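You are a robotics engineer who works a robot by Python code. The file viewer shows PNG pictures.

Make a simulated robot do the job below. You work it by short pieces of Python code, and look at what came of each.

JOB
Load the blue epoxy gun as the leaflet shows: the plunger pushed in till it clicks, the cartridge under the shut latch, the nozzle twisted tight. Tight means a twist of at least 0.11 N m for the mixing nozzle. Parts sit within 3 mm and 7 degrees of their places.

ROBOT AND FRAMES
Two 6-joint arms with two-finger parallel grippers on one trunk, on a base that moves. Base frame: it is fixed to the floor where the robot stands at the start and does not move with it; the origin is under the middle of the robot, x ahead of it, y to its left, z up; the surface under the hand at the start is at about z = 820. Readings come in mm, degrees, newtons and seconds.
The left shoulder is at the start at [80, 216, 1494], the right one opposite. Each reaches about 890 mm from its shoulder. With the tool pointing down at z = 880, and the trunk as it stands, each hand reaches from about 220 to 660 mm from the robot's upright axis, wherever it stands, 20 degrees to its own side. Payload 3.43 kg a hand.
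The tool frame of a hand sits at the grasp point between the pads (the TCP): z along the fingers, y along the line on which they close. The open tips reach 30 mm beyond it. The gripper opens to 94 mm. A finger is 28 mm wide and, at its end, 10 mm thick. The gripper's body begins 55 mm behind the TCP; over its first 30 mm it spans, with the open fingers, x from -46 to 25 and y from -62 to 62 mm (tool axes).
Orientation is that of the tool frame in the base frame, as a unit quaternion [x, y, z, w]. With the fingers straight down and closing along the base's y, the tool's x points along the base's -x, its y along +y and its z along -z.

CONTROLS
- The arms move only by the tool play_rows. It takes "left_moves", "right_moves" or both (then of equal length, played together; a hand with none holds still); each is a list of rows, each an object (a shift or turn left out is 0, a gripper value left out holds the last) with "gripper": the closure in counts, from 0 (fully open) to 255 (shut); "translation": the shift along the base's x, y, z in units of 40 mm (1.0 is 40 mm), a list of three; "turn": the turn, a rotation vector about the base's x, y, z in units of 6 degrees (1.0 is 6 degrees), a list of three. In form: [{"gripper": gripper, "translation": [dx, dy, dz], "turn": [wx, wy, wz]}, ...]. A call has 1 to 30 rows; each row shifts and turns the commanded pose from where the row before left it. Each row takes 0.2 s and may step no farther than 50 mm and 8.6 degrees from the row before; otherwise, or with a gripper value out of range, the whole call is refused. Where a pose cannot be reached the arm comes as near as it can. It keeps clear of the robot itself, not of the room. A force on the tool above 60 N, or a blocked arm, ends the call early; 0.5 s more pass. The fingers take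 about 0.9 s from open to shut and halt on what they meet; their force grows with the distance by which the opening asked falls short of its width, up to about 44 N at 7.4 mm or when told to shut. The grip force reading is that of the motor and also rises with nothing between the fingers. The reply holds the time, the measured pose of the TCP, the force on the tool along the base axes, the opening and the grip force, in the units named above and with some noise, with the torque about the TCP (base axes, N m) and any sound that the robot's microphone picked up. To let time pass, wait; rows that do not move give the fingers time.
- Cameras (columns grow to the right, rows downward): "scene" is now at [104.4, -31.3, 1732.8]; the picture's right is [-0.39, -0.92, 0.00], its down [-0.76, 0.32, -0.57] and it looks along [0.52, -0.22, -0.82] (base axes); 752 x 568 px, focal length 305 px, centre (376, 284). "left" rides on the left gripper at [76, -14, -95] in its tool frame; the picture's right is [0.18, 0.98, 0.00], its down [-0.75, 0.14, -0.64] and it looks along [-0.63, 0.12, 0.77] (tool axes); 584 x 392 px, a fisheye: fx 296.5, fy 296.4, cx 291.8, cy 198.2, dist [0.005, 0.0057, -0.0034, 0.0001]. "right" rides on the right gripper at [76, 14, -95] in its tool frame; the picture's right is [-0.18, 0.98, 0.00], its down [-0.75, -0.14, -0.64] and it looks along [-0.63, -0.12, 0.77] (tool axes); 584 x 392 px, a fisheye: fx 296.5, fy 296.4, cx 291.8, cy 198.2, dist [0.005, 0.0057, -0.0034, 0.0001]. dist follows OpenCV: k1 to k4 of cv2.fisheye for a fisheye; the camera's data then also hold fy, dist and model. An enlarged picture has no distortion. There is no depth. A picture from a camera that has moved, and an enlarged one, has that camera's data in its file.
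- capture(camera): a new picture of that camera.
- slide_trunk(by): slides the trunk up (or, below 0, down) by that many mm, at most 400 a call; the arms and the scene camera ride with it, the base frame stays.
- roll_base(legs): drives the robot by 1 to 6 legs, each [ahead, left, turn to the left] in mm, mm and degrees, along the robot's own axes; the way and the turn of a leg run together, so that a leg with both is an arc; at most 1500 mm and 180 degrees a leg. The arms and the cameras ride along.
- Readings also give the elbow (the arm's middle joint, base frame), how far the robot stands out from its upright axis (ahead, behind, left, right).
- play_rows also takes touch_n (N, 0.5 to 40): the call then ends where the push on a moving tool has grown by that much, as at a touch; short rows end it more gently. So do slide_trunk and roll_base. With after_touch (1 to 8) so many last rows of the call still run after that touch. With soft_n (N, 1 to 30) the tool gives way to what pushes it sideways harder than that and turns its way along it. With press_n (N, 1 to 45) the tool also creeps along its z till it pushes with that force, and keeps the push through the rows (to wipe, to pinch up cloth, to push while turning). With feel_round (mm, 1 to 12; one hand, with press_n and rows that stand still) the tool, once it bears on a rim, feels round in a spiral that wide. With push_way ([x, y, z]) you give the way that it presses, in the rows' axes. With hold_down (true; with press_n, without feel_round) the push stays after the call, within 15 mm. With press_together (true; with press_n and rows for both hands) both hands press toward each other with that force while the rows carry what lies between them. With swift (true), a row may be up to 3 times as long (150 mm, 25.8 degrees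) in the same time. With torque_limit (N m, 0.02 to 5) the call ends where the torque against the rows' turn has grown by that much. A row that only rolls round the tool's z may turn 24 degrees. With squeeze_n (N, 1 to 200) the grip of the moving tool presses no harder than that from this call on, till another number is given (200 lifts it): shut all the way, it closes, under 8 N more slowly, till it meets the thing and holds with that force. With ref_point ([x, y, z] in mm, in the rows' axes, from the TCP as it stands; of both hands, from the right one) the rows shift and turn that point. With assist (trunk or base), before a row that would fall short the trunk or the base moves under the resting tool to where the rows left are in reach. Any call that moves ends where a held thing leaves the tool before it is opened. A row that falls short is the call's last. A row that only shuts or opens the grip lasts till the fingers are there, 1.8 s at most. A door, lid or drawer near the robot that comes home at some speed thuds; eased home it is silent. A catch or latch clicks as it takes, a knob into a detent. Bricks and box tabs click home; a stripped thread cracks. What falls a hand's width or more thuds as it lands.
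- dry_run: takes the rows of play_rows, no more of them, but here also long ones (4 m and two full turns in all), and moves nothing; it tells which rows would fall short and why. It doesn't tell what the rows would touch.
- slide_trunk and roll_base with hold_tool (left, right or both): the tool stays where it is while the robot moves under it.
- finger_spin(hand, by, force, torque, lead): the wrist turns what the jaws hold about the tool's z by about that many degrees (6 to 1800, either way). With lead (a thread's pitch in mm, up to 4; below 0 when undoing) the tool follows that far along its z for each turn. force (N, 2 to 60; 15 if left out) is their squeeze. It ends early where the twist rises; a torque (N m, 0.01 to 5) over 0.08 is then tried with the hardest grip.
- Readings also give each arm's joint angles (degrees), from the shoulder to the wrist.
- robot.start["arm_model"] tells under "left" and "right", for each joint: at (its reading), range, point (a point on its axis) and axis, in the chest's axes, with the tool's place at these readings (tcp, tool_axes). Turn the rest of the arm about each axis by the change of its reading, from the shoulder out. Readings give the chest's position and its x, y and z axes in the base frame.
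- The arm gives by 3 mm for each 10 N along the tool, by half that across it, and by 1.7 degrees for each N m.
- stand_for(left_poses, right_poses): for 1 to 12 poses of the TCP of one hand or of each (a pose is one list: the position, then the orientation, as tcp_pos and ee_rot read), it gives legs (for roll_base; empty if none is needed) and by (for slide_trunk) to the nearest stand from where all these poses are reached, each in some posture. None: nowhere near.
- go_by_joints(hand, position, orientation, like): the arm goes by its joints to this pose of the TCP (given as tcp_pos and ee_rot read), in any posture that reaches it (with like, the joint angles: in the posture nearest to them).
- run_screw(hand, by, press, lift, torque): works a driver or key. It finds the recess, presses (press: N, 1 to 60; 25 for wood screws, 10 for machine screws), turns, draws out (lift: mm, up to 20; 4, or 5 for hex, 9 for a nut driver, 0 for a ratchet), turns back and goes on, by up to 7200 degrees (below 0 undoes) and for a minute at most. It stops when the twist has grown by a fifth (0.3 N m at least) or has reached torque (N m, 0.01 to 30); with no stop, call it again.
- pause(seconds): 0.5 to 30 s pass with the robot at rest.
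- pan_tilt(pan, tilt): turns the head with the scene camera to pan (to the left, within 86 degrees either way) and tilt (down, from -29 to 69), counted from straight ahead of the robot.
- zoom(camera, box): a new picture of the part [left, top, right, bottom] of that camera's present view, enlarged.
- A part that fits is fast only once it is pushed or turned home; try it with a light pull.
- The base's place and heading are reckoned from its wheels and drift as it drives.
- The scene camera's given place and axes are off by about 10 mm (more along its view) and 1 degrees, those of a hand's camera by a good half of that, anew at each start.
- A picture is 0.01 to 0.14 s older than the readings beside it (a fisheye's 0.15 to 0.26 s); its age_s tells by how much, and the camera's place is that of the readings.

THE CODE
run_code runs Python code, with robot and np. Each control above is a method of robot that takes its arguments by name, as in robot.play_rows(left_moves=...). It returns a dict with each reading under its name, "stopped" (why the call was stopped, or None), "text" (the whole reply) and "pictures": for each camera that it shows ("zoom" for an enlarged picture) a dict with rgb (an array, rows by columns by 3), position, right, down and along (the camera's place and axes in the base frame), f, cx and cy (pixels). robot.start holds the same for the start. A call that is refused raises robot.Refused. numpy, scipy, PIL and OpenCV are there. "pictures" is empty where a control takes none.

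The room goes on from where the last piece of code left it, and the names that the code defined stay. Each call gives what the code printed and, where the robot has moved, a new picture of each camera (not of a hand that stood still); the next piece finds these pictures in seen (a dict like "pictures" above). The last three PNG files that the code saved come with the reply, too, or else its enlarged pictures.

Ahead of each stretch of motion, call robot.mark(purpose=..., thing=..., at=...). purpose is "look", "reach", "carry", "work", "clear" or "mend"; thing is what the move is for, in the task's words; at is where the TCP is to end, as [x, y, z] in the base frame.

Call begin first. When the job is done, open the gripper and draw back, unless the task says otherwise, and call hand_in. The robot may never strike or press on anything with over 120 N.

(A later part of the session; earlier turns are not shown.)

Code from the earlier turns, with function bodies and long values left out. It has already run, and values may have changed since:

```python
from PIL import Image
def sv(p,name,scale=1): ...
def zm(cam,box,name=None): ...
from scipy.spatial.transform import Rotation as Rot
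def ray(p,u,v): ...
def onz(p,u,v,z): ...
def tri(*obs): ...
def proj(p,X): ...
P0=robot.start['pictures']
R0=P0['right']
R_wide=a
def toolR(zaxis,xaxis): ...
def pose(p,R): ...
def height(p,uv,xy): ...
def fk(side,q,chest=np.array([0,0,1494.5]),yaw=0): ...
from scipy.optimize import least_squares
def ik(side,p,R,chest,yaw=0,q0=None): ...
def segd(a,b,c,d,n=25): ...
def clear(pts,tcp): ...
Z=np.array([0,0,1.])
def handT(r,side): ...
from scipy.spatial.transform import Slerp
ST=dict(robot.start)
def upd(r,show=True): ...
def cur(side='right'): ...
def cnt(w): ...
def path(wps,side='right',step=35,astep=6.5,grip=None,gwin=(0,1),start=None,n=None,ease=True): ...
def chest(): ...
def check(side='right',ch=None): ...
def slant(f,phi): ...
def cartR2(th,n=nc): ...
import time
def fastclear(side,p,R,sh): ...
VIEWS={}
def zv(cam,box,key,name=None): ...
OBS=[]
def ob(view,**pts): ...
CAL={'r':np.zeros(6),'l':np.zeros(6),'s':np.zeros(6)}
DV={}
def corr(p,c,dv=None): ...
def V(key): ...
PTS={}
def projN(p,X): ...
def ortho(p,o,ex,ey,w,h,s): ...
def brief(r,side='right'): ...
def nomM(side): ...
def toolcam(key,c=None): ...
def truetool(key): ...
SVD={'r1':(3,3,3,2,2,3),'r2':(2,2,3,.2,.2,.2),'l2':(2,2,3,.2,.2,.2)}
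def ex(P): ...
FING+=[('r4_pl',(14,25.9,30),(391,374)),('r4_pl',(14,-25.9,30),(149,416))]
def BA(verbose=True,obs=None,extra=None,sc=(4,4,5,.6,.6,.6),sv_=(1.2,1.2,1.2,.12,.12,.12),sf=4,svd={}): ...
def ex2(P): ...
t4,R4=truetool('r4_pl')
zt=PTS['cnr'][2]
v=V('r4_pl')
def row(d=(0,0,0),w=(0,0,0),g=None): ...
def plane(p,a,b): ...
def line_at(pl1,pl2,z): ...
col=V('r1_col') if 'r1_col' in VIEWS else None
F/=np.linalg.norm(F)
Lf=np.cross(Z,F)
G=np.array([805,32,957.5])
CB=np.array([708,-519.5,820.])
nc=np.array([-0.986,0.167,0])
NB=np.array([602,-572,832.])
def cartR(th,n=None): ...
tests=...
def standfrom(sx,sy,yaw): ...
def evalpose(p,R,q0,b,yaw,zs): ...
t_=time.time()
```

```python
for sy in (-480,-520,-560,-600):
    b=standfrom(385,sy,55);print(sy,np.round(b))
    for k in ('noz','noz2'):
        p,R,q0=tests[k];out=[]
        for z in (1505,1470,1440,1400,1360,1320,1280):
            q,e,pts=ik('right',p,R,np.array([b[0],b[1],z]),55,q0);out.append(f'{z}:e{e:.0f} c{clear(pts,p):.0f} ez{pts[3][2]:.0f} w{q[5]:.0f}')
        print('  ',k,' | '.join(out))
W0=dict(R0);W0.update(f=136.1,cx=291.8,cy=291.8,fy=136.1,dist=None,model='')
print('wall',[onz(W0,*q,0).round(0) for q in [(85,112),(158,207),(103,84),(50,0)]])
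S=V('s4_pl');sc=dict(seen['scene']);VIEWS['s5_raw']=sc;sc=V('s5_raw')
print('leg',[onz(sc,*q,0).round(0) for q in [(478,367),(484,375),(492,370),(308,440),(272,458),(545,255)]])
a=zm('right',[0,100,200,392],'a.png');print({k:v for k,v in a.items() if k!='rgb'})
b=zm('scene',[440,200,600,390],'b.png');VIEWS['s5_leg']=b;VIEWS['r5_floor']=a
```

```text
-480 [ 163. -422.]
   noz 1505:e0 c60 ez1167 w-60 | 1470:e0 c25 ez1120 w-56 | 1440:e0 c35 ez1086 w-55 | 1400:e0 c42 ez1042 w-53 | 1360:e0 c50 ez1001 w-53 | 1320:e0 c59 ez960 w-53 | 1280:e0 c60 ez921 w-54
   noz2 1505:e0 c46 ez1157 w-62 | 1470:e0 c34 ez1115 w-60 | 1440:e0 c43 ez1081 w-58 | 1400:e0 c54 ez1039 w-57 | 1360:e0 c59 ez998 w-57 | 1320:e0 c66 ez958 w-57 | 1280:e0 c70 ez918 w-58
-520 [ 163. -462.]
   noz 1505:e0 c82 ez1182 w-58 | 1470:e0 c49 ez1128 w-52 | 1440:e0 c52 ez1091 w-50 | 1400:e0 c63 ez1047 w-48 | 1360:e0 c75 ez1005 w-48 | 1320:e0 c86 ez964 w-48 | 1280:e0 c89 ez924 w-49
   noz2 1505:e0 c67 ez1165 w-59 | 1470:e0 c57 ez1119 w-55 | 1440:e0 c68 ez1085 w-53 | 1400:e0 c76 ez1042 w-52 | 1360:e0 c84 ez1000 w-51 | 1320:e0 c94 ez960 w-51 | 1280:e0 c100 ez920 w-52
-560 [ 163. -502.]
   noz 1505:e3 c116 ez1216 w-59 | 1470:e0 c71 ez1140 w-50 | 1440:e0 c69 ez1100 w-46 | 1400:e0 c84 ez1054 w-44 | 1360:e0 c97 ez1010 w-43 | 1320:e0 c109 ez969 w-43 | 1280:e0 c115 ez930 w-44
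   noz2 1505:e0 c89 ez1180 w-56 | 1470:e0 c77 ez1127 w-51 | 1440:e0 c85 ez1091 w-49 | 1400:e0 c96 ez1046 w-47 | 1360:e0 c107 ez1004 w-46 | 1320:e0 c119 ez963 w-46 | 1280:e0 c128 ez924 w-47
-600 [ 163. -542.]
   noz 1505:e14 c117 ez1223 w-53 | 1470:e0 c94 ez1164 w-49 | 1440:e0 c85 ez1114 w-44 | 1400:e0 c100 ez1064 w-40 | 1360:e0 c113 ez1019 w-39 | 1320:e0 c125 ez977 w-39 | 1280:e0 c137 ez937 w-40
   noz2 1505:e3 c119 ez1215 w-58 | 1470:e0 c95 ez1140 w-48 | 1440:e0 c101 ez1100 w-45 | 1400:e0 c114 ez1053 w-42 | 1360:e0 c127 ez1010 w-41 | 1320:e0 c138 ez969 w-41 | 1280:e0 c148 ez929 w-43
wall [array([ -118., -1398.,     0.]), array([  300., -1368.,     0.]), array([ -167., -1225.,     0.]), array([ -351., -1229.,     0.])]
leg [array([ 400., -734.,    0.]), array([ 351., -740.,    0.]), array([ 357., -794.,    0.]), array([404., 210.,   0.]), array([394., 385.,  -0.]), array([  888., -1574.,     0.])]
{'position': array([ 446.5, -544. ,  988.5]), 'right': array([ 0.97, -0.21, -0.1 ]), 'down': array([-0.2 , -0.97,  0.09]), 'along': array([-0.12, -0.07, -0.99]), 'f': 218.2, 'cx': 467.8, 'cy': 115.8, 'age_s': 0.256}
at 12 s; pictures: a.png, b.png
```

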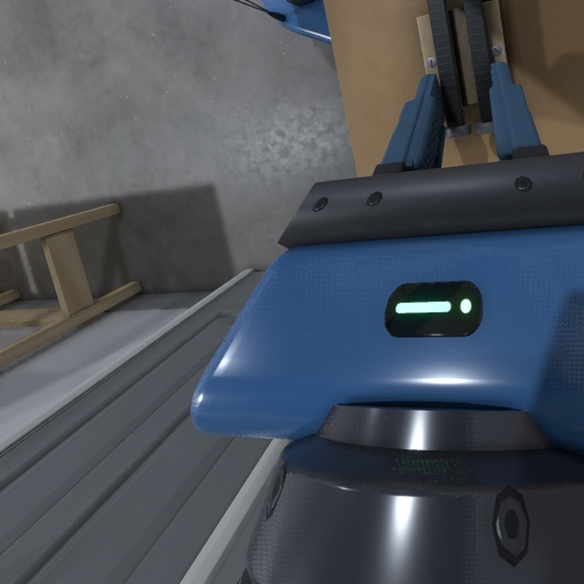

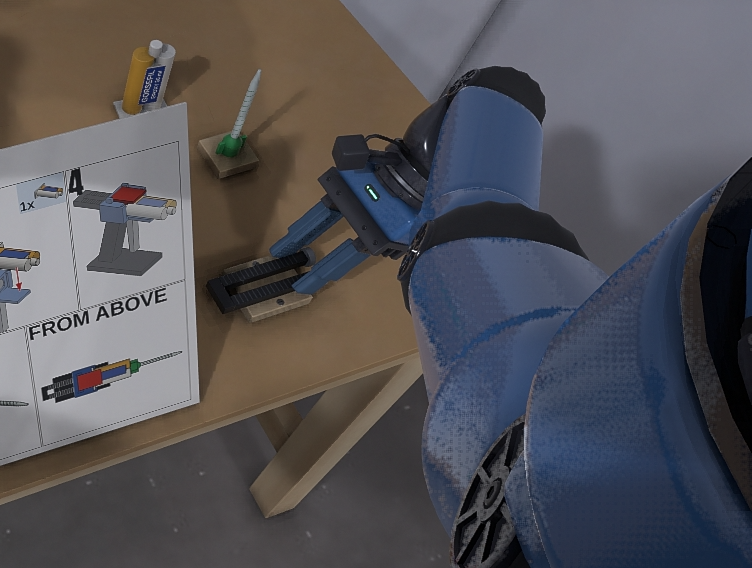

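```python
print([onz(sc,*q,820).round(0) for q in [(250,520),(330,475),(400,455),(470,443),(550,433),(650,420)]])
BT=np.array([152,-470.]);YT=55
def rz(a):return Rot.from_euler('z',a,degrees=True)
th=np.radians(YT);Vm=lambda t:np.array([[np.sin(t),-(1-np.cos(t))],[1-np.cos(t),np.sin(t)]])/t
leg=np.linalg.solve(Vm(th),BT);print(leg)
Rfin=slant(F,35);pfin=G+F*175+Z*95
pr=rz(-YT).apply(pfin-np.r_[BT,0]);Rr=rz(-YT)*Rfin;print(pfin,pr)
t,R=cur();t=t+Z*105
sl=Slerp([0,1],Rot.concatenate([R,Rr]))
rows=path([(np.array([500,-540,1030.]),sl(.35)),(np.array([600,-470,1062.]),sl(.75)),(pr,Rr)],start=(t,R))
check(ch=(np.array([0,0,1505.]),0))
q,e,pts=ik('right',pr,Rr,np.array([0,0,1505.]),0,ST['right_joint angles'])
for s in np.linspace(.001,1,11):
    b=Vm(th*s)@leg*s;tc,Rt,pts=fk('right',q,np.r_[b,1505],YT*s)
    print(round(s,1),b.round(0),tc.round(0),'clr %.0f'%clear(pts,tc),pts[3].round(0))
```

```text
[array([156., 240., 820.]), array([169.,  60., 820.]), array([ 145., -102.,  820.]), array([ 106., -265.,  820.]), array([  52., -452.,  820.]), array([ -17., -696.,  820.])]
[ -85.44 -506.3 ]
[ 767.39 -138.91 1052.5 ] [ 624.19 -314.19 1052.5 ]
0 [ 432. -551.  973.] e0 clr153 [  53.   44.    0.   29.   23. -100.   39.] elb [ 248. -437. 1269.]
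1 [ 438. -551.  980.] e0 clr154 [  53.   43.    0.   33.   24. -101.   42.] elb [ 245. -432. 1264.]
2 [ 451. -550.  994.] e0 clr150 [  52.   41.    0.   39.   26. -103.   49.] elb [ 242. -425. 1255.]
3 [ 470. -547. 1011.] e0 clr148 [  51.   39.    0.   45.   29. -104.   58.] elb [ 241. -416. 1248.]
4 [ 491. -542. 1025.] e0 clr143 [  50.   38.    0.   50.   32. -103.   66.] elb [ 242. -409. 1242.]
5 [ 514. -536. 1036.] e0 clr141 [  48.   37.    0.   53.   34. -101.   75.] elb [ 245. -401. 1238.]
6 [ 543. -522. 1047.] e0 clr134 [ 46.  36.   0.  57.  35. -98.  84.] elb [ 251. -390. 1235.]
7 [ 572. -503. 1056.] e0 clr130 [ 42.  35.   0.  61.  35. -95.  93.] elb [ 256. -375. 1230.]
8 [ 594. -481. 1061.] e0 clr126 [ 39.  33.   0.  65.  35. -91. 103.] elb [ 257. -358. 1221.]
9 [ 605. -457. 1062.] e0 clr116 [ 36.  30.   0.  70.  33. -89. 110.] elb [ 252. -340. 1209.]
10 [ 612. -429. 1062.] e0 clr105 [ 33.  27.   0.  75.  32. -87. 117.] elb [ 246. -322. 1199.]
11 [ 618. -396. 1060.] e0 clr98 [ 29.  24.   0.  80.  29. -84. 124.] elb [ 238. -302. 1189.]
12 [ 622. -359. 1058.] e0 clr96 [ 24.  21.   0.  84.  27. -82. 131.] elb [ 228. -282. 1179.]
13 [ 624. -329. 1054.] e0 clr93 [ 20.  18.   0.  87.  24. -80. 137.] elb [ 220. -267. 1173.]
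14 [ 624. -314. 1052.] e0 clr90 [ 18.  17.   0.  88.  22. -79. 140.] elb [ 216. -260. 1170.]
0.0 [-0. -1.] [ 624. -314. 1052.] clr 90 [ 216. -261. 1170.]
0.1 [ -6. -51.] [ 646. -304. 1052.] clr 110 [ 234. -290. 1170.]
0.2 [  -7. -103.] [ 666. -291. 1052.] clr 111 [ 254. -317. 1170.]
0.3 [  -4. -154.] [ 684. -277. 1052.] clr 104 [ 277. -342. 1170.]
0.4 [   5. -204.] [ 702. -261. 1052.] clr 97 [ 303. -365. 1170.]
0.5 [  19. -254.] [ 717. -244. 1052.] clr 90 [ 330. -385. 1170.]
0.6 [  37. -302.] [ 731. -225. 1052.] clr 82 [ 360. -403. 1170.]
0.7 [  59. -348.] [ 743. -205. 1052.] clr 77 [ 390. -417. 1170.]
0.8 [  86. -391.] [ 753. -184. 1052.] clr 79 [ 422. -429. 1170.]
0.9 [ 117. -432.] [ 762. -162. 1053.] clr 82 [ 455. -437. 1170.]
1.0 [ 152. -470.] [ 767. -139. 1052.] clr 88 [ 489. -443. 1170.]
at 12 s; pictures: none, as the robot has not moved
```

```python
VIEWS['r0_w']=R_wide
e0=onz(V('r0_w'),213,280,822);e1=onz(V('r0_w'),209,412,822);print(e0,e1)
n_=np.cross(e1-e0,Z);o,d=ray(V('s5_leg'),187,102);print('corner',o+d*((e0-o)@n_)/(d@n_),onz(V('s5_leg'),199,402,822))
VIEWS['s0_raw']=P0['scene'];o,d=ray(V('s0_raw'),449,258);print('corner',o+d*((e0-o)@n_)/(d@n_))
W0.pop('hand',None);VIEWS['r0_ww']=W0
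o,d=ray(V('r0_ww'),450,434);print('top edge ray',[ (o+d*(x-o[0])/d[0]).round(0) for x in (480,500,520)])
for BT,YT in ((np.array([152,-470.]),55),(np.array([152,-485.]),52)):
  th=np.radians(YT);leg=np.linalg.solve(Vm(th),BT)
  for pfin in (G+F*150+Z*60,G+F*130+Z*75,G+F*110+Z*100):
    pr=rz(-YT).apply(pfin-np.r_[BT,0]);Rr=rz(-YT)*Rfin
    q,e,pts=ik('right',pr,Rr,np.array([0,0,1507.]),0,ST['right_joint angles']);out=[]
    for s in np.linspace(.001,1,11):
        b=Vm(th*s)@leg*s;tc,Rt,pts=fk('right',q,np.r_[b,1507],YT*s);out.append(round(clear(pts,tc)))
    print(BT,pfin.round(0),pr.round(0),q.round(0),round(e),out)
```

```text
[ 349.95 -384.34  822.  ] [ 537.67 -396.15  822.  ]
corner [ 498.09 -393.66 1088.25] [ 352.47 -386.45  822.  ]
corner [ 498.93 -393.71 1090.01]
top edge ray [array([ 480., -350., 1084.]), array([ 500., -339., 1083.]), array([ 520., -328., 1081.])]
[ 152. -470.] [ 773. -114. 1018.] [ 647. -305. 1018.] [ 16.  20.   0.  78.  22. -71. 139.] 0 [91, 90, 87, 84, 80, 77, 73, 72, 78, 85, 93]
[ 152. -470.] [ 777.  -95. 1032.] [ 666. -297. 1032.] [ 15.  23.   0.  76.  22. -71. 141.] 0 [104, 101, 97, 94, 90, 86, 82, 84, 90, 96, 104]
[ 152. -470.] [ 781.  -75. 1058.] [ 684. -289. 1058.] [ 13.  26.   0.  76.  21. -73. 143.] 0 [121, 117, 112, 108, 103, 98, 97, 101, 105, 110, 116]
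[ 152. -485.] [ 773. -114. 1018.] [ 674. -261. 1018.] [ 11.  23.   0.  72.  22. -68. 140.] 0 [93, 91, 89, 86, 84, 82, 79, 80, 87, 95, 105]
[ 152. -485.] [ 777.  -95. 1032.] [ 692. -252. 1032.] [ 10.  26.   0.  70.  21. -69. 142.] 0 [104, 102, 100, 97, 94, 92, 90, 93, 100, 108, 117]
[ 152. -485.] [ 781.  -75. 1058.] [ 710. -244. 1058.] [  9.  30.   0.  70.  20. -70. 144.] 0 [121, 119, 115, 112, 109, 106, 106, 111, 116, 123, 130]
at 12 s; pictures: none, as the robot has not moved
```

```python
E1=np.array([526,27,1089.]);E2=np.array([499,-394,1089.])
BT=np.array([152,-478.]);YT=53;th=np.radians(YT);leg=np.linalg.solve(Vm(th),BT)
pfin=G+F*115+Z*115-Lf*30
pr=rz(-YT).apply(pfin-np.r_[BT,0]);Rr=rz(-YT)*Rfin
q,e,pts=ik('right',pr,Rr,np.array([0,0,1506.]),0,ST['right_joint angles']);out=[]
for s in np.linspace(.001,1,11):
    b=Vm(th*s)@leg*s;tc,Rt,pts=fk('right',q,np.r_[b,1506],YT*s);out.append(round(clear(pts,tc)))
print(pfin,pr,q,out)
robot.mark(purpose='carry',thing='plunger',at=[float(v) for v in G+F*45+Z*30])
r=brief(robot.slide_trunk(by=106))
t,R=cur();sl=Slerp([0,1],Rot.concatenate([R,Rr]))
rows=path([(np.array([505,-540,1032.]),sl(.33)),(np.array([620,-460,1068.]),sl(.72)),(pr,Rr)]);check()
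tl,Rl=cur('left');lrows=path([(np.array([652,200,tl[2]-25]),rz(15)*Rl)],side='left',n=len(rows))
print(robot.dry_run(right_moves=rows,left_moves=lrows)['text'])
zv('right',[190,0,400,240],'r6_pl','a.png')
```

```text
[ 750.99  -73.87 1072.5 ] [ 683.23 -235.16 1072.5 ] [  7.86  24.73   0.    80.51  18.54 -75.44 147.67] [128, 123, 118, 113, 108, 102, 96, 95, 97, 100, 104]
{'stopped': None, 't': 13.8, 'tcp_pos': [433.9, -551.3, 973.4], 'ee_rot': [0.695, 0.652, 0.22, -0.206], 'ft_force': [-0.3, 0.1, 0.3], 'wrist_torque': [0.0, -0.02, 0.01], 'opening': 34.6, 'grasp_force': 44.2, 'joint angles': [52.7, 42.9, 0.0, 31.0, 22.6, -101.0, 39.8], 'chest position': [1.4, -1.9, 1505.0]}
0 [ 434. -551.  973.] e0 clr159 [  52.   43.    0.   31.   23. -101.   40.] elb [ 247. -435. 1265.]
1 [ 441. -551.  981.] e0 clr159 [  52.   42.    0.   34.   24. -102.   43.] elb [ 246. -431. 1261.]
2 [ 457. -550.  997.] e0 clr158 [  51.   41.    0.   40.   27. -104.   50.] elb [ 244. -425. 1254.]
3 [ 479. -546. 1016.] e0 clr155 [  50.   39.    0.   46.   30. -104.   59.] elb [ 245. -417. 1249.]
4 [ 503. -541. 1031.] e0 clr151 [  49.   39.    0.   50.   32. -103.   68.] elb [ 248. -410. 1245.]
5 [ 530. -531. 1043.] e0 clr148 [  46.   38.    0.   52.   34. -100.   76.] elb [ 254. -402. 1244.]
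6 [ 562. -513. 1054.] e0 clr139 [ 43.  38.   0.  55.  35. -97.  85.] elb [ 263. -390. 1241.]
7 [ 592. -491. 1062.] e0 clr136 [ 40.  37.   0.  59.  35. -94.  94.] elb [ 270. -376. 1237.]
8 [ 615. -467. 1067.] e0 clr134 [ 36.  35.   0.  63.  34. -91. 103.] elb [ 272. -359. 1230.]
9 [ 630. -443. 1069.] e0 clr130 [ 33.  33.   0.  66.  33. -88. 109.] elb [ 273. -344. 1223.]
10 [ 644. -416. 1070.] e0 clr128 [ 30.  32.   0.  68.  32. -86. 114.] elb [ 274. -329. 1217.]
11 [ 656. -386. 1071.] e0 clr129 [ 26.  30.   0.  71.  30. -84. 120.] elb [ 274. -313. 1212.]
12 [ 667. -353. 1072.] e0 clr130 [ 22.  29.   0.  74.  28. -82. 126.] elb [ 273. -296. 1206.]
13 [ 675. -318. 1072.] e0 clr129 [ 18.  28.   0.  76.  26. -80. 133.] elb [ 271. -279. 1201.]
14 [ 681. -280. 1072.] e0 clr128 [ 13.  26.   0.  78.  22. -78. 140.] elb [ 268. -262. 1196.]
15 [ 683. -250. 1072.] e0 clr127 [  9.  25.   0.  80.  20. -76. 145.] elb [ 265. -248. 1193.]
16 [ 683. -235. 1072.] e0 clr127 [  7.  25.   0.  81.  18. -76. 148.] elb [ 263. -242. 1191.]
every row is in reach
at 14 s; pictures: scene, right, left, a.png
```

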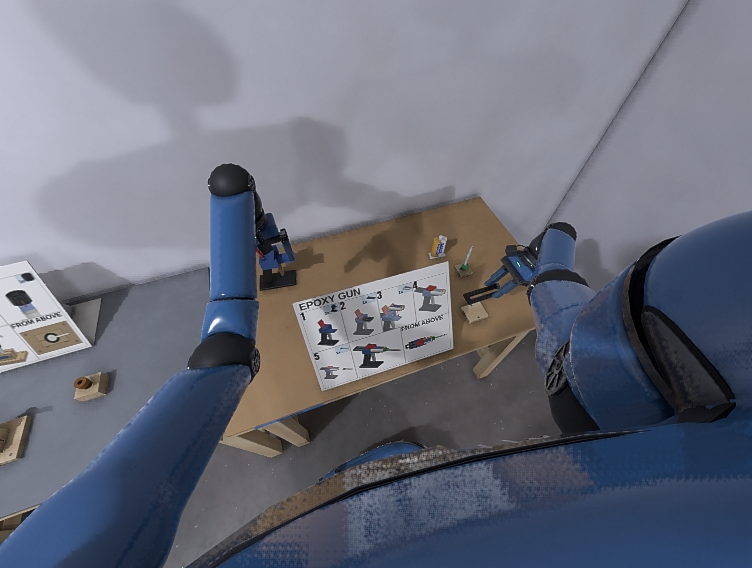

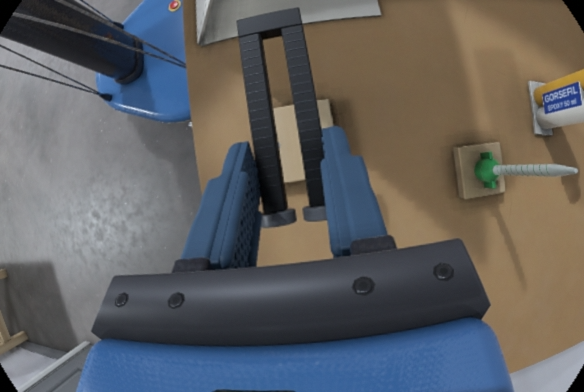

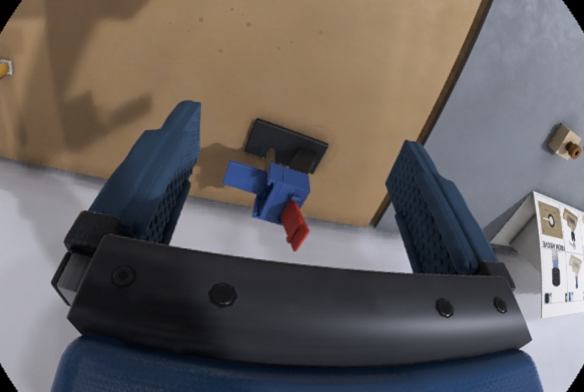

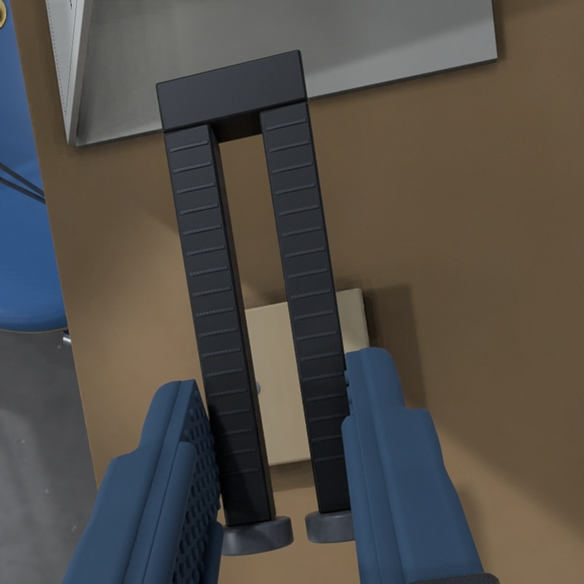

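```python
r=brief(robot.play_rows(right_moves=rows,left_moves=lrows))
print(ST['left_tcp_pos'],ST['right_elbow'])
if r['stopped'] is None and np.linalg.norm(cur()[0]-pr)<6:
    r=upd(robot.roll_base(legs=[[float(leg[0]),float(leg[1]),float(YT)]]))
    r=upd(robot.pause(seconds=0.5),False)
```

```text
{'stopped': None, 't': 17.5, 'tcp_pos': [682.2, -232.7, 1072.7], 'ee_rot': [0.931, 0.204, 0.295, -0.065], 'ft_force': [0.6, -0.3, -0.7], 'wrist_torque': [-0.02, 0.04, -0.01], 'opening': 34.6, 'grasp_force': 43.8, 'joint angles': [7.6, 24.2, 0.0, 81.5, 18.4, -75.6, 148.0], 'chest position': [0.1, 0.2, 1504.7]}
key left joints allow a turn about the tool's z of [180.0, -150.0]
key right joints allow a turn about the tool's z of [20.0, -320.0]
[652.6, 200.3, 1139.2] [262.0, -239.0, 1189.6]
t: 21.5
left_tcp_pos: [374.8, 174.3, 1140.0]
left_ee_rot: [-0.565, 0.825, 0.0, -0.002]
left_ft_force: [-0.4, -0.1, -0.1]
left_wrist_torque: [0.01, -0.04, -0.03]
left_opening: 94.0
left_grasp_force: 0.0
left_joint angles: [-1.6, 41.0, 0.0, 72.1, 0.0, -113.3, 16.4]
left_elbow: [187.3, -69.6, 1251.6]
right_tcp_pos: [743.0, -56.9, 1071.6]
right_ee_rot: [0.737, 0.604, 0.234, -0.191]
right_ft_force: [0.4, 0.2, -0.5]
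right_wrist_torque: [-0.02, 0.0, 0.03]
right_opening: 34.6
right_grasp_force: 44.2
right_joint angles: [7.7, 24.2, 0.0, 81.5, 18.5, -75.7, 147.8]
right_elbow: [497.0, -400.5, 1189.2]
trunk travel left (down, up): [-836.0, 4.0]
robot x, y, heading: [151.9, -469.5, 53.9]
stands out: [718.0, 340.0, 347.0, 382.0]
chest position: [153.8, -470.6, 1504.3]
chest axes: [[0.5883, 0.8086, -0.0002], [-0.8086, 0.5883, 0.0007], [0.0007, -0.0003, 1.0]]
head pan, tilt: [-22.8, 55.4]
at 22 s; pictures: scene, right, left
```

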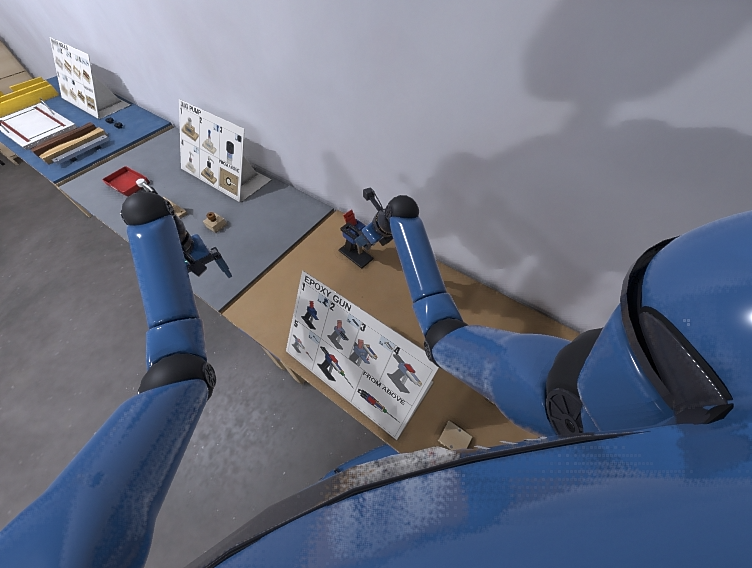

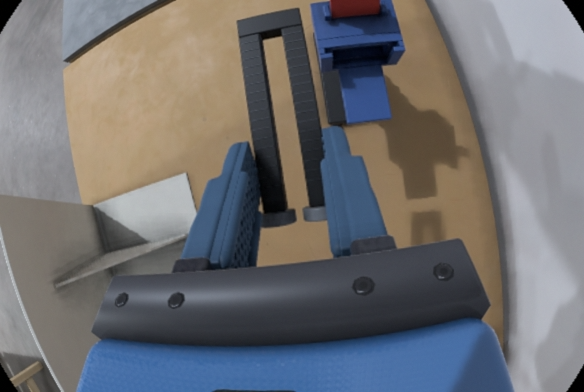

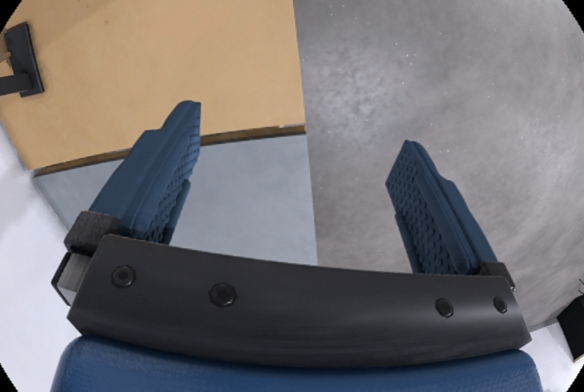

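```python
zv('right',[295,0,425,130],'r7_g','a.png')
zv('scene',[325,195,405,275],'s7_g','b.png')
zv('left',[0,10,60,130],'l7_g','c.png')
print({k:v for k,v in VIEWS['l7_g'].items() if k!='rgb'})
```

```text
{'position': array([ 360.4,   98.6, 1235.9]), 'right': array([-0.98,  0.18,  0.  ]), 'down': array([0.14, 0.76, 0.64]), 'along': array([ 0.11,  0.63, -0.77]), 'f': 316.1, 'cx': 677.7, 'cy': 677.7, 'age_s': 0.181, 'hand': (array([ 373.9,  173.5, 1141.4]), Rotation.from_matrix(array([[-0.36, -0.93, -0.  ],
                            [-0.93,  0.36, -0.  ],
                            [ 0.  , -0.  , -1.  ]])))}
at 22 s; pictures: a.png, b.png, c.png
```

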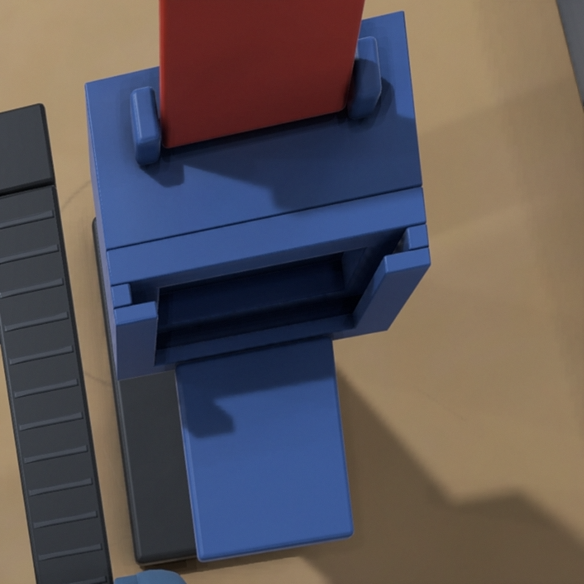

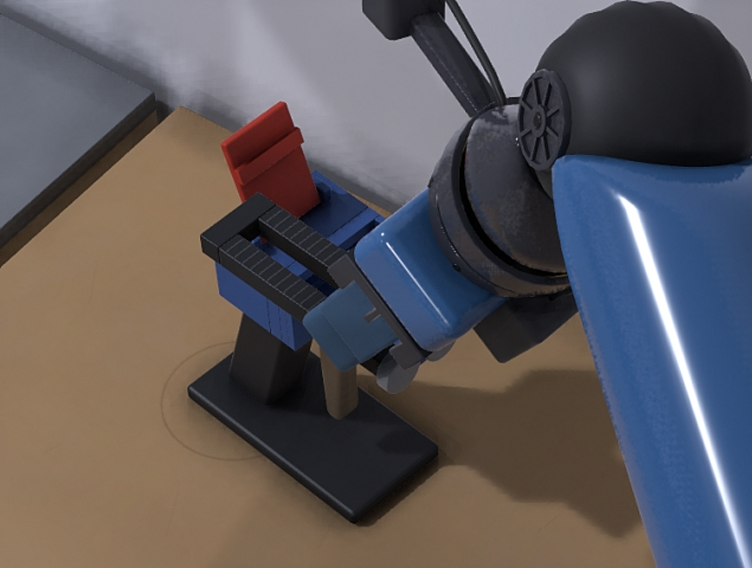

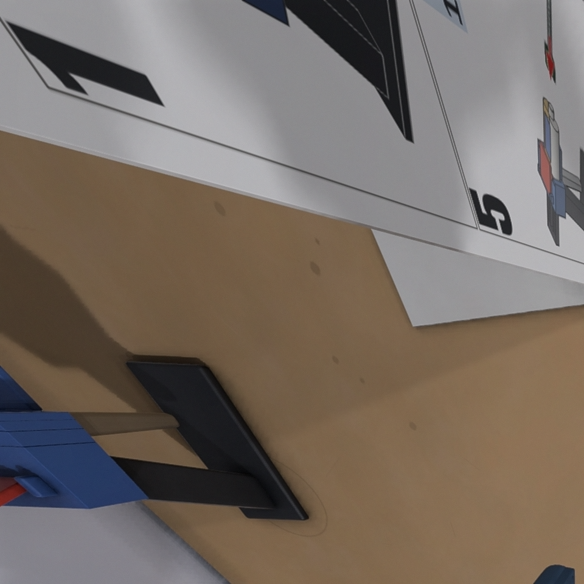

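```python
def bright(p,name,g=0.55,scale=1.5,grid=False):
    im=(255*(p['rgb'].astype(float)/255)**g).astype(np.uint8)
    I=Image.fromarray(im);I=I.resize((int(I.width*scale),int(I.height*scale)),Image.LANCZOS);I.save(name)
zv('right',[315,25,410,85],'r7_m');bright(VIEWS['r7_m'],'a.png',scale=2)
bright(VIEWS['l0_g'],'b.png',scale=2)
bright(VIEWS['r7_g'],'c.png',scale=2)
```

```text
at 22 s; pictures: a.png, b.png, c.png
```

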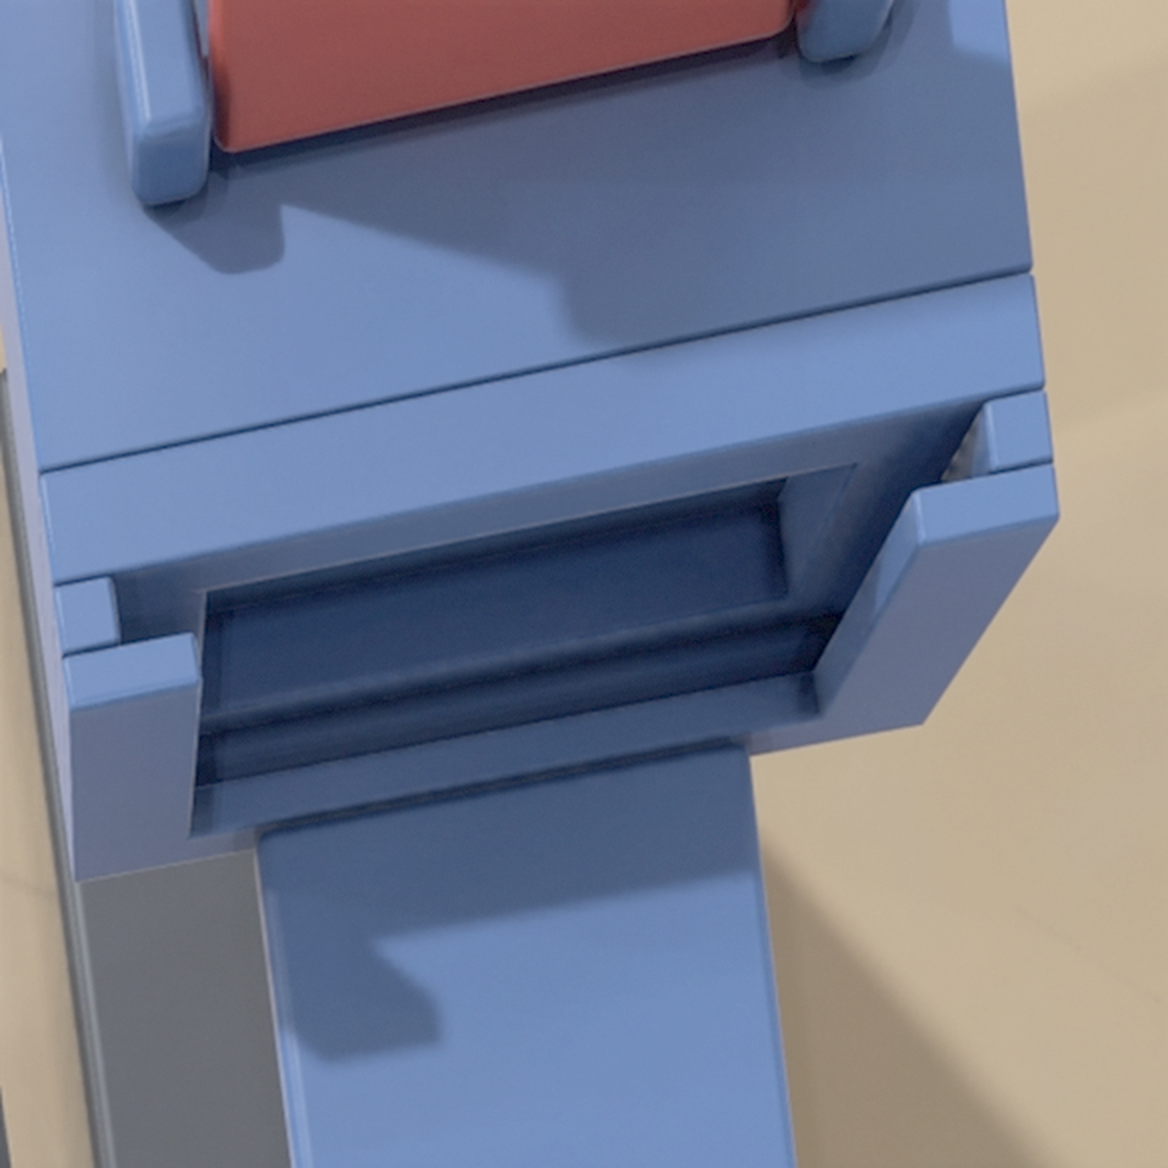

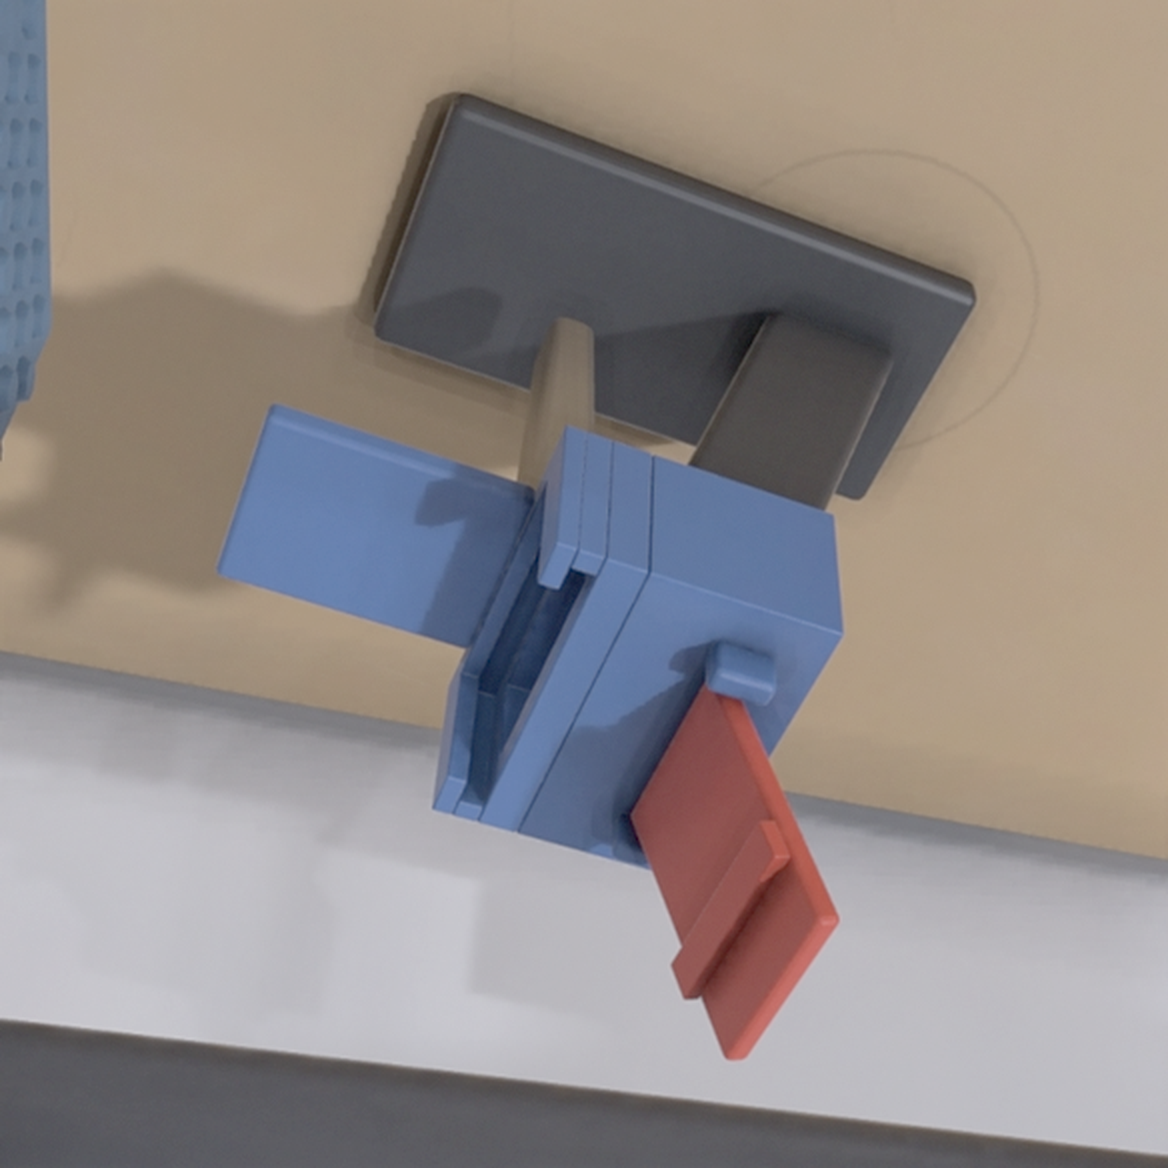

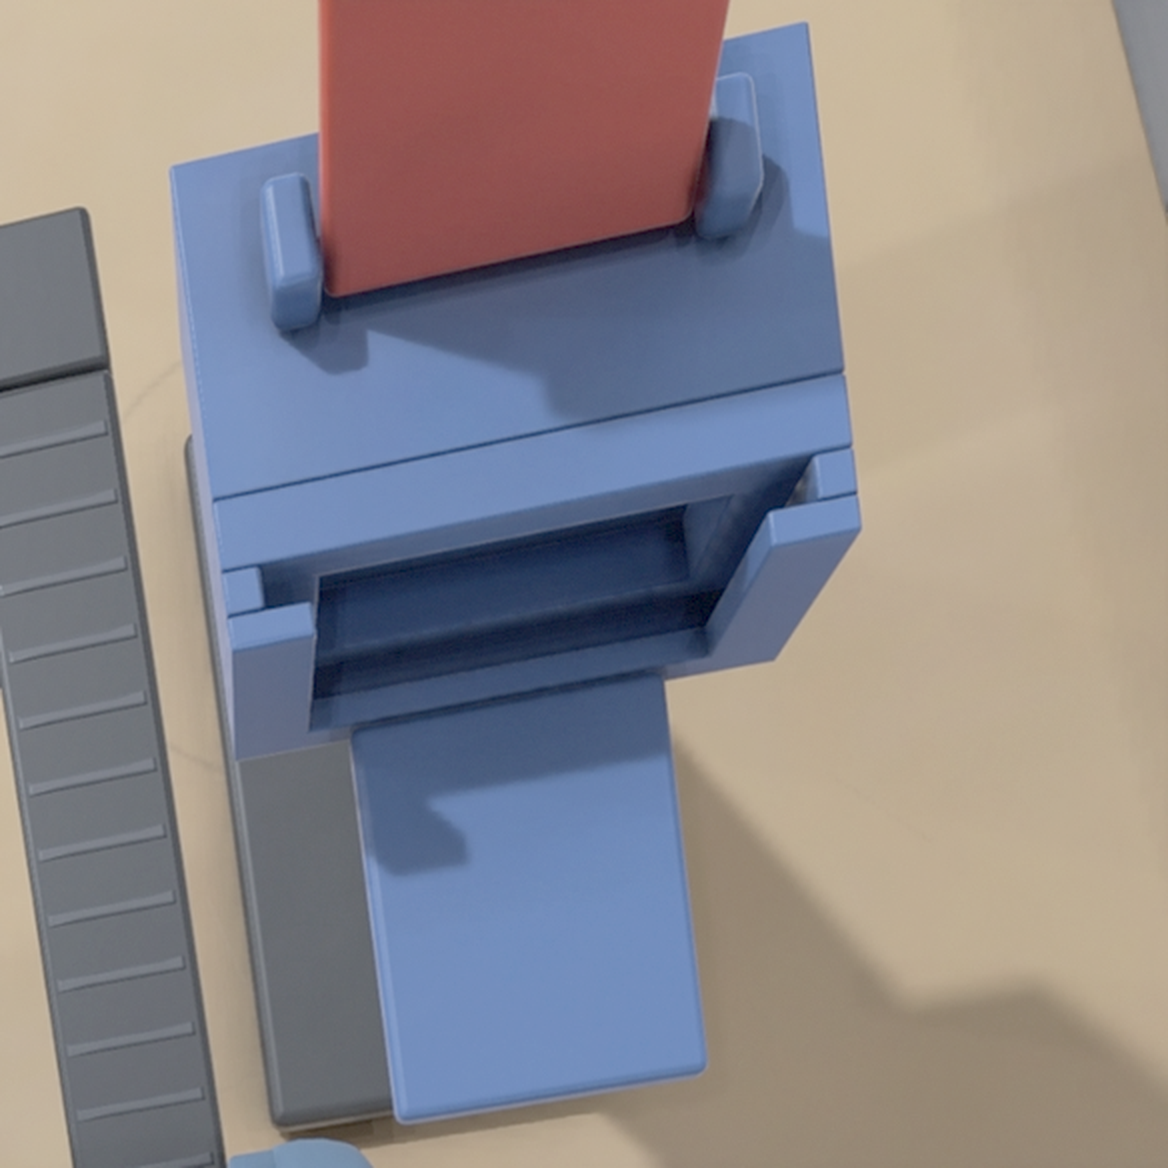

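```python
GP=dict(W=33,H=38,t1=4,t2=9,t3=17,t4=53,wl=24,ws=30,hu=29,sw=20,hs=30,sl=50,wp=23,hp=7,bw=33,bf=45,br=88,hb=146,la=55,lu=50,lw=19)
def gpt(n,g):
    s=lambda c:-1 if c=='n' else 1
    k,c=n[:-1],n[-1];S=s(c)
    return {'t4':(-g['t4'],S*g['W'],0),'t3':(-g['t3'],S*g['W'],0),'t2':(-g['t2'],S*g['W'],0),'t1':(-g['t1'],S*g['W'],0),'t0':(0,S*g['W'],0),
     'b4':(-g['t4'],S*g['W'],-g['H']),'b3':(-g['t3'],S*g['W'],-g['H']),'b2':(-g['t2'],S*g['W'],-g['H']),'b1':(-g['t1'],S*g['W'],-g['H']),'b0':(0,S*g['W'],-g['H']),
     'l0':(0,S*g['wl'],0),'l1':(-g['t1'],S*g['wl'],0),'se':(-g['t2'],S*g['ws'],0),'u0':(0,S*g['wl'],-g['hu']),'s0':(0,S*g['sw'],-g['hs']),'s1':(g['sl'],S*g['sw'],-g['hs']),
     'pt':(-g['t2'],S*g['wp'],-g['hp']),'Bf':(g['bf'],S*g['bw'],-g['hb']),'Br':(-g['br'],S*g['bw'],-g['hb']),'La':(-g['la'],S*g['lw'],g['lu'])}[k]
GO=[]
def gob(view,fr,sc,**pts):
    for k,uv in pts.items(): GO.append((view,fr,k,(np.array(uv,float)+.5)/sc-.5))
gob('r7_g',1,2,t4n=(172,167),t4f=(807,22),t3n=(214,499),t3f=(845,373),t2n=(224,573),t2f=(853,447),t1n=(228,618),t1f=(857,495),t0n=(232,648),t0f=(861,526),l0n=(313,632),l0f=(774,542),l1n=(309,602),l1f=(770,510),sen=(258,566),sef=(815,455),b0n=(238,760),b0f=(776,660),u0n=(308,731),u0f=(708,653),s0n=(352,731),s0f=(663,675),s1n=(397,1120),s1f=(707,1072),ptn=(317,577),ptf=(732,495),Bfn=(272,1124))
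gob('l0_g',0,2,t4n=(843,632),b4n=(833,515),t3n=(648,572),b3n=(654,457),t2n=(604,559),b2n=(612,442),t1n=(579,552),b1n=(587,434),t0n=(558,545),b0n=(567,427),t0f=(434,809),t1f=(454,814),t2f=(479,821),t3f=(518,831),l0n=(538,583),l0f=(448,777),s1n=(268,416),s1f=(218,571),Lan=(833,922),Laf=(734,1058),Bfn=(453,108),Brn=(976,300),Bff=(374,333),Brf=(860,499))
gob('l3_g',0,1,t4n=(393,402),t3n=(301,376),b4n=(388,339),b3n=(303,314),s1n=(122,299),s1f=(101,365),b0n=(263,301),t0f=(201,475))
gob('s7_g',1,1,Brn=(187,389),Bfn=(355,516),Bff=(439,448),Lan=(222,145),Laf=(284,103),b4n=(219,293),b0n=(295,349))
gob('l7_g',1,1,t4n=(86,508),b4n=(149,498),Bff=(127,361))
GPOSE={0:np.array([805,32,977,-102.4]),1:np.array([805,32,977,-102.4])}
def gframe(fr):
    x=GPOSE[fr];a=np.radians(x[3]);f=np.array([np.cos(a),np.sin(a),0]);return x[:3],np.c_[f,np.cross(Z,f),Z]
def gw(X,fr=1):o,M=gframe(fr);return o+M@np.array(X,float)
def gl(X,fr=1):o,M=gframe(fr);return M.T@(np.array(X,float)-o)
CAL0={k:v.copy() for k,v in CAL.items()}
def GF(verbose=True,extra=None,sv_=(1.2,1.2,1.2,.12,.12,.12)):
    keys=list(GP);st=sorted({o[0].split('_')[0] for o in GO});vs={o[0] for o in GO};g0=dict(GP)
    x0=np.r_[[GP[k] for k in keys],GPOSE[0],GPOSE[1],CAL['r'],CAL['l'],CAL['s'],np.zeros(6*len(st))];n=len(keys)
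    def res(x):
        GP.update(zip(keys,x[:n]));GPOSE[0]=x[n:n+4];GPOSE[1]=x[n+4:n+8]
        for i,k in enumerate('rls'):CAL[k]=x[n+8+6*i:n+14+6*i]
        for i,s in enumerate(st):DV[s]=x[n+26+6*i:n+32+6*i]
        cams={v:V(v) for v in vs}
        r=[(proj(cams[v],gw(gpt(k,GP),fr))-uv)/(2.5 if k[0] in'BLs' else 1.) for v,fr,k,uv in GO]
        r+=[(CAL['r']-CAL0['r'])/[1,1,1.2,.25,.25,.25],CAL['l']/[4,4,5,.6,.6,.6],(CAL['s']-CAL0['s'])/[6,6,8,.4,.4,.4]]
        r+=[DV[s]/np.array(sv_) for s in st]
        r.append([(GPOSE[0][2]-GPOSE[1][2])/1.]);r.append((x[:n]-[g0[k] for k in keys])/50)
        for v,X,uv in FING: r.append((proj(toolcam(v),X)-uv)/4)
        if extra:r.append(extra())
        return np.concatenate(r)
    s=least_squares(res,x0);res(s.x)
    print('cost',round(s.cost,1),{k:round(float(v),1) for k,v in GP.items()});print(GPOSE);print(CAL)
    if verbose:
        for v in sorted(vs):print(v,DV[v.split('_')[0]],{k:round(float(np.linalg.norm(proj(V(v),gw(gpt(k,GP),fr))-uv)),1) for vv,fr,k,uv in GO if vv==v})
GF()
```

```text
cost 26.2 {'W': 34.7, 'H': 34.5, 't1': 3.6, 't2': 8.6, 't3': 16.6, 't4': 53.4, 'wl': 25.4, 'ws': 30.7, 'hu': 29.0, 'sw': 19.6, 'hs': 30.7, 'sl': 51.0, 'wp': 23.5, 'hp': 6.1, 'bw': 31.9, 'bf': 30.7, 'br': 97.7, 'hb': 144.9, 'la': 55.0, 'lu': 53.5, 'lw': 19.5}
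{0: array([ 816.2 ,   39.17,  969.81, -101.24]), 1: array([ 820.76,   26.95,  969.76, -101.88])}
{'r': array([ 2.41, -0.17, -0.65,  0.54, -0.56, -0.31]), 'l': array([-2.15,  0.15,  8.6 , -0.94,  0.59, -0.47]), 's': array([-0.94,  2.07,  9.74, -1.1 , -0.74, -0.24])}
l0_g [-0.1   0.01 -0.22  0.02 -0.02 -0.  ] {'t4n': 1.1, 'b4n': 0.4, 't3n': 0.5, 'b3n': 1.1, 't2n': 0.5, 'b2n': 0.2, 't1n': 1.2, 'b1n': 0.5, 't0n': 0.6, 'b0n': 0.4, 't0f': 0.5, 't1f': 0.5, 't2f': 0.5, 't3f': 0.7, 'l0n': 0.8, 'l0f': 0.9, 's1n': 1.6, 's1f': 0.7, 'Lan': 2.6, 'Laf': 0.8, 'Bfn': 2.0, 'Brn': 0.9, 'Bff': 1.2, 'Brf': 0.2}
l3_g [ 0.1  -0.01  0.15 -0.   -0.01  0.  ] {'t4n': 0.4, 't3n': 0.3, 'b4n': 0.5, 'b3n': 0.8, 's1n': 2.4, 's1f': 0.7, 'b0n': 0.1, 't0f': 0.9}
l7_g [ 0.25  0.29 -0.3   0.   -0.01  0.03] {'t4n': 1.5, 'b4n': 1.8, 'Bff': 1.8}
r7_g [-0.16 -0.28  0.32  0.    0.03  0.01] {'t4n': 0.6, 't4f': 0.1, 't3n': 0.5, 't3f': 0.9, 't2n': 0.6, 't2f': 0.5, 't1n': 0.7, 't1f': 0.6, 't0n': 0.6, 't0f': 0.6, 'l0n': 0.7, 'l0f': 1.1, 'l1n': 0.7, 'l1f': 0.4, 'sen': 0.4, 'sef': 0.4, 'b0n': 1.1, 'b0f': 0.9, 'u0n': 0.6, 'u0f': 1.5, 's0n': 2.0, 's0f': 3.1, 's1n': 1.6, 's1f': 0.3, 'ptn': 0.9, 'ptf': 0.9, 'Bfn': 3.9}
s7_g [-0.09 -0.    0.05  0.01 -0.   -0.01] {'Brn': 2.1, 'Bfn': 1.3, 'Bff': 1.0, 'Lan': 1.1, 'Laf': 2.4, 'b4n': 0.5, 'b0n': 0.7}
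at 22 s; pictures: none, as the robot has not moved
```

```python
DV['r5']=np.zeros(6)
t5,R5=truetool('r5_pl');v=V('r5_pl')
zc=(t5+R5.apply([-14,0,30]))[2]
for dz in (8,9,10):
    zt=zc+dz
    Q=[R5.inv().apply(onz(v,*q,zt)-t5) for q in [(157,85),(300,50),(228,525),(166,131),(306,99)]]
    print(dz,np.array(Q).round(1).tolist(),np.linalg.norm(Q[0]-Q[1]),np.linalg.norm(Q[0]-Q[2]))
zt=zc+8.8
Q=[R5.inv().apply(onz(v,*q,zt)-t5) for q in [(157,85),(300,50),(228,525)]]
up_t=R5.inv().apply(Z);ax_t=Q[2]-Q[0];ax_t/=np.linalg.norm(ax_t)
tip_t=(Q[0]+Q[1])/2-up_t*5.5
print(tip_t,ax_t,up_t)
Mp=np.c_[ax_t,np.cross(up_t,ax_t),up_t]
def plunger_target(s,du=0,dl=0):
    o,M=gframe(1);R=Rot.from_matrix(M@Mp.T);p=gw([s,dl,-GP['H']/2+du])-R.apply(tip_t);return p,R
def tocmd(p,R,key):
    tt,Rt=truetool(key);t,Rc=VIEWS[key]['hand'];return t+(p-tt),(R*Rt.inv())*Rc
p,R=tocmd(*plunger_target(12,du=3),'r7_g');print(p,truetool('r7_g')[0],cur()[0])
c=cur()[0]
rows=path([(p+np.array([-8,-2,35]),R),(p,R)],step=22);check()
print(robot.dry_run(right_moves=rows)['text'])
```

```text
8 [[67.9, -17.9, 77.7], [68.2, 17.1, 77.9], [-20.2, -17.1, 15.9], [59.0, -17.4, 71.4], [59.1, 16.9, 71.6]] 34.93253681648275 107.65765233027729
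9 [[68.0, -17.6, 76.5], [68.2, 17.1, 76.7], [-19.5, -16.9, 15.1], [59.1, -17.2, 70.3], [59.2, 16.9, 70.4]] 34.69393617236829 106.92231537708673
10 [[68.0, -17.4, 75.3], [68.3, 17.1, 75.5], [-18.9, -16.6, 14.3], [59.2, -16.9, 69.2], [59.4, 16.9, 69.3]] 34.455335528253826 106.186978423896
[64.93 -0.31 81.36] [-0.82  0.01 -0.57] [ 0.57  0.   -0.82]
[798.97 -80.95 984.59] [ 741.06  -57.7  1072.21] [ 742.7  -56.2 1072. ]
0 [ 743.  -56. 1072.] e0 clr100 [  8.  24.   0.  81.  18. -76. 148.] elb [ 501. -400. 1189.]
1 [ 748.  -60. 1069.] e0 clr100 [  8.  24.   0.  81.  19. -75. 147.] elb [ 504. -401. 1190.]
2 [ 760.  -68. 1061.] e0 clr102 [ 10.  25.   0.  79.  19. -74. 145.] elb [ 508. -404. 1190.]
3 [ 773.  -76. 1049.] e0 clr104 [ 11.  25.   0.  76.  20. -73. 143.] elb [ 513. -406. 1192.]
4 [ 783.  -81. 1036.] e0 clr106 [ 13.  26.   0.  73.  21. -70. 141.] elb [ 518. -407. 1194.]
5 [ 790.  -83. 1021.] e0 clr109 [ 13.  26.   0.  69.  22. -68. 140.] elb [ 522. -406. 1196.]
6 [ 796.  -83. 1005.] e0 clr112 [ 14.  27.   0.  65.  23. -65. 138.] elb [ 527. -404. 1199.]
7 [798. -82. 991.] e0 clr115 [ 14.  28.   0.  61.  23. -62. 136.] elb [ 531. -401. 1202.]
8 [799. -81. 985.] e0 clr116 [ 14.  29.   0.  59.  23. -60. 136.] elb [ 533. -399. 1204.]
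every row is in reach
at 22 s; pictures: scene
```

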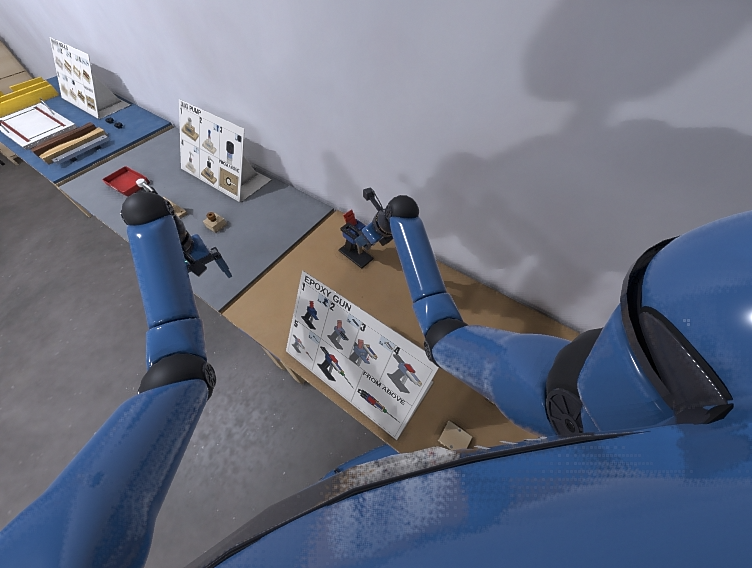

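```python
ax_t[1]=0.003;ax_t/=np.linalg.norm(ax_t);up_t=up_t-ax_t*(up_t@ax_t);up_t/=np.linalg.norm(up_t);Mp=np.c_[ax_t,np.cross(up_t,ax_t),up_t]
p,R=tocmd(*plunger_target(12,du=3),'r7_g')
rows=path([(p+np.array([-8,-2,35]),R),(p,R)],step=22)
r=brief(robot.play_rows(right_moves=rows));r=brief(robot.pause(seconds=0.5))
zv('right',[205,0,340,100],'r8_g');bright(VIEWS['r8_g'],'a.png',scale=2)
zv('scene',[335,205,395,265],'s8_g');bright(VIEWS['s8_g'],'b.png',g=.7)
print(p)
```

```text
{'stopped': None, 't': 24.1, 'tcp_pos': [798.6, -81.4, 985.9], 'ee_rot': [0.74, 0.601, 0.234, -0.189], 'ft_force': [0.2, 0.3, -0.1], 'wrist_torque': [-0.04, 0.03, -0.02], 'opening': 34.6, 'grasp_force': 44.0, 'joint angles': [14.0, 28.7, 0.0, 58.8, 24.0, -60.7, 134.9], 'chest position': [153.9, -469.8, 1503.9]}
key right joints allow a turn about the tool's z of [30.0, -300.0]
{'stopped': None, 't': 24.6, 'tcp_pos': [798.4, -81.5, 985.7], 'ee_rot': [0.74, 0.601, 0.234, -0.189], 'ft_force': [-0.9, -0.1, -0.7], 'wrist_torque': [0.01, 0.04, 0.02], 'opening': 34.6, 'grasp_force': 43.7, 'joint angles': [14.0, 28.7, 0.0, 58.8, 24.0, -60.8, 135.0], 'chest position': [153.9, -469.8, 1503.9]}
key left_mean force [-0.2, -0.15, 0.19]
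key right_mean force [0.05, 0.11, -0.35]
[799.37 -81.04 984.6 ]
at 25 s; pictures: scene, right, a.png, b.png
```

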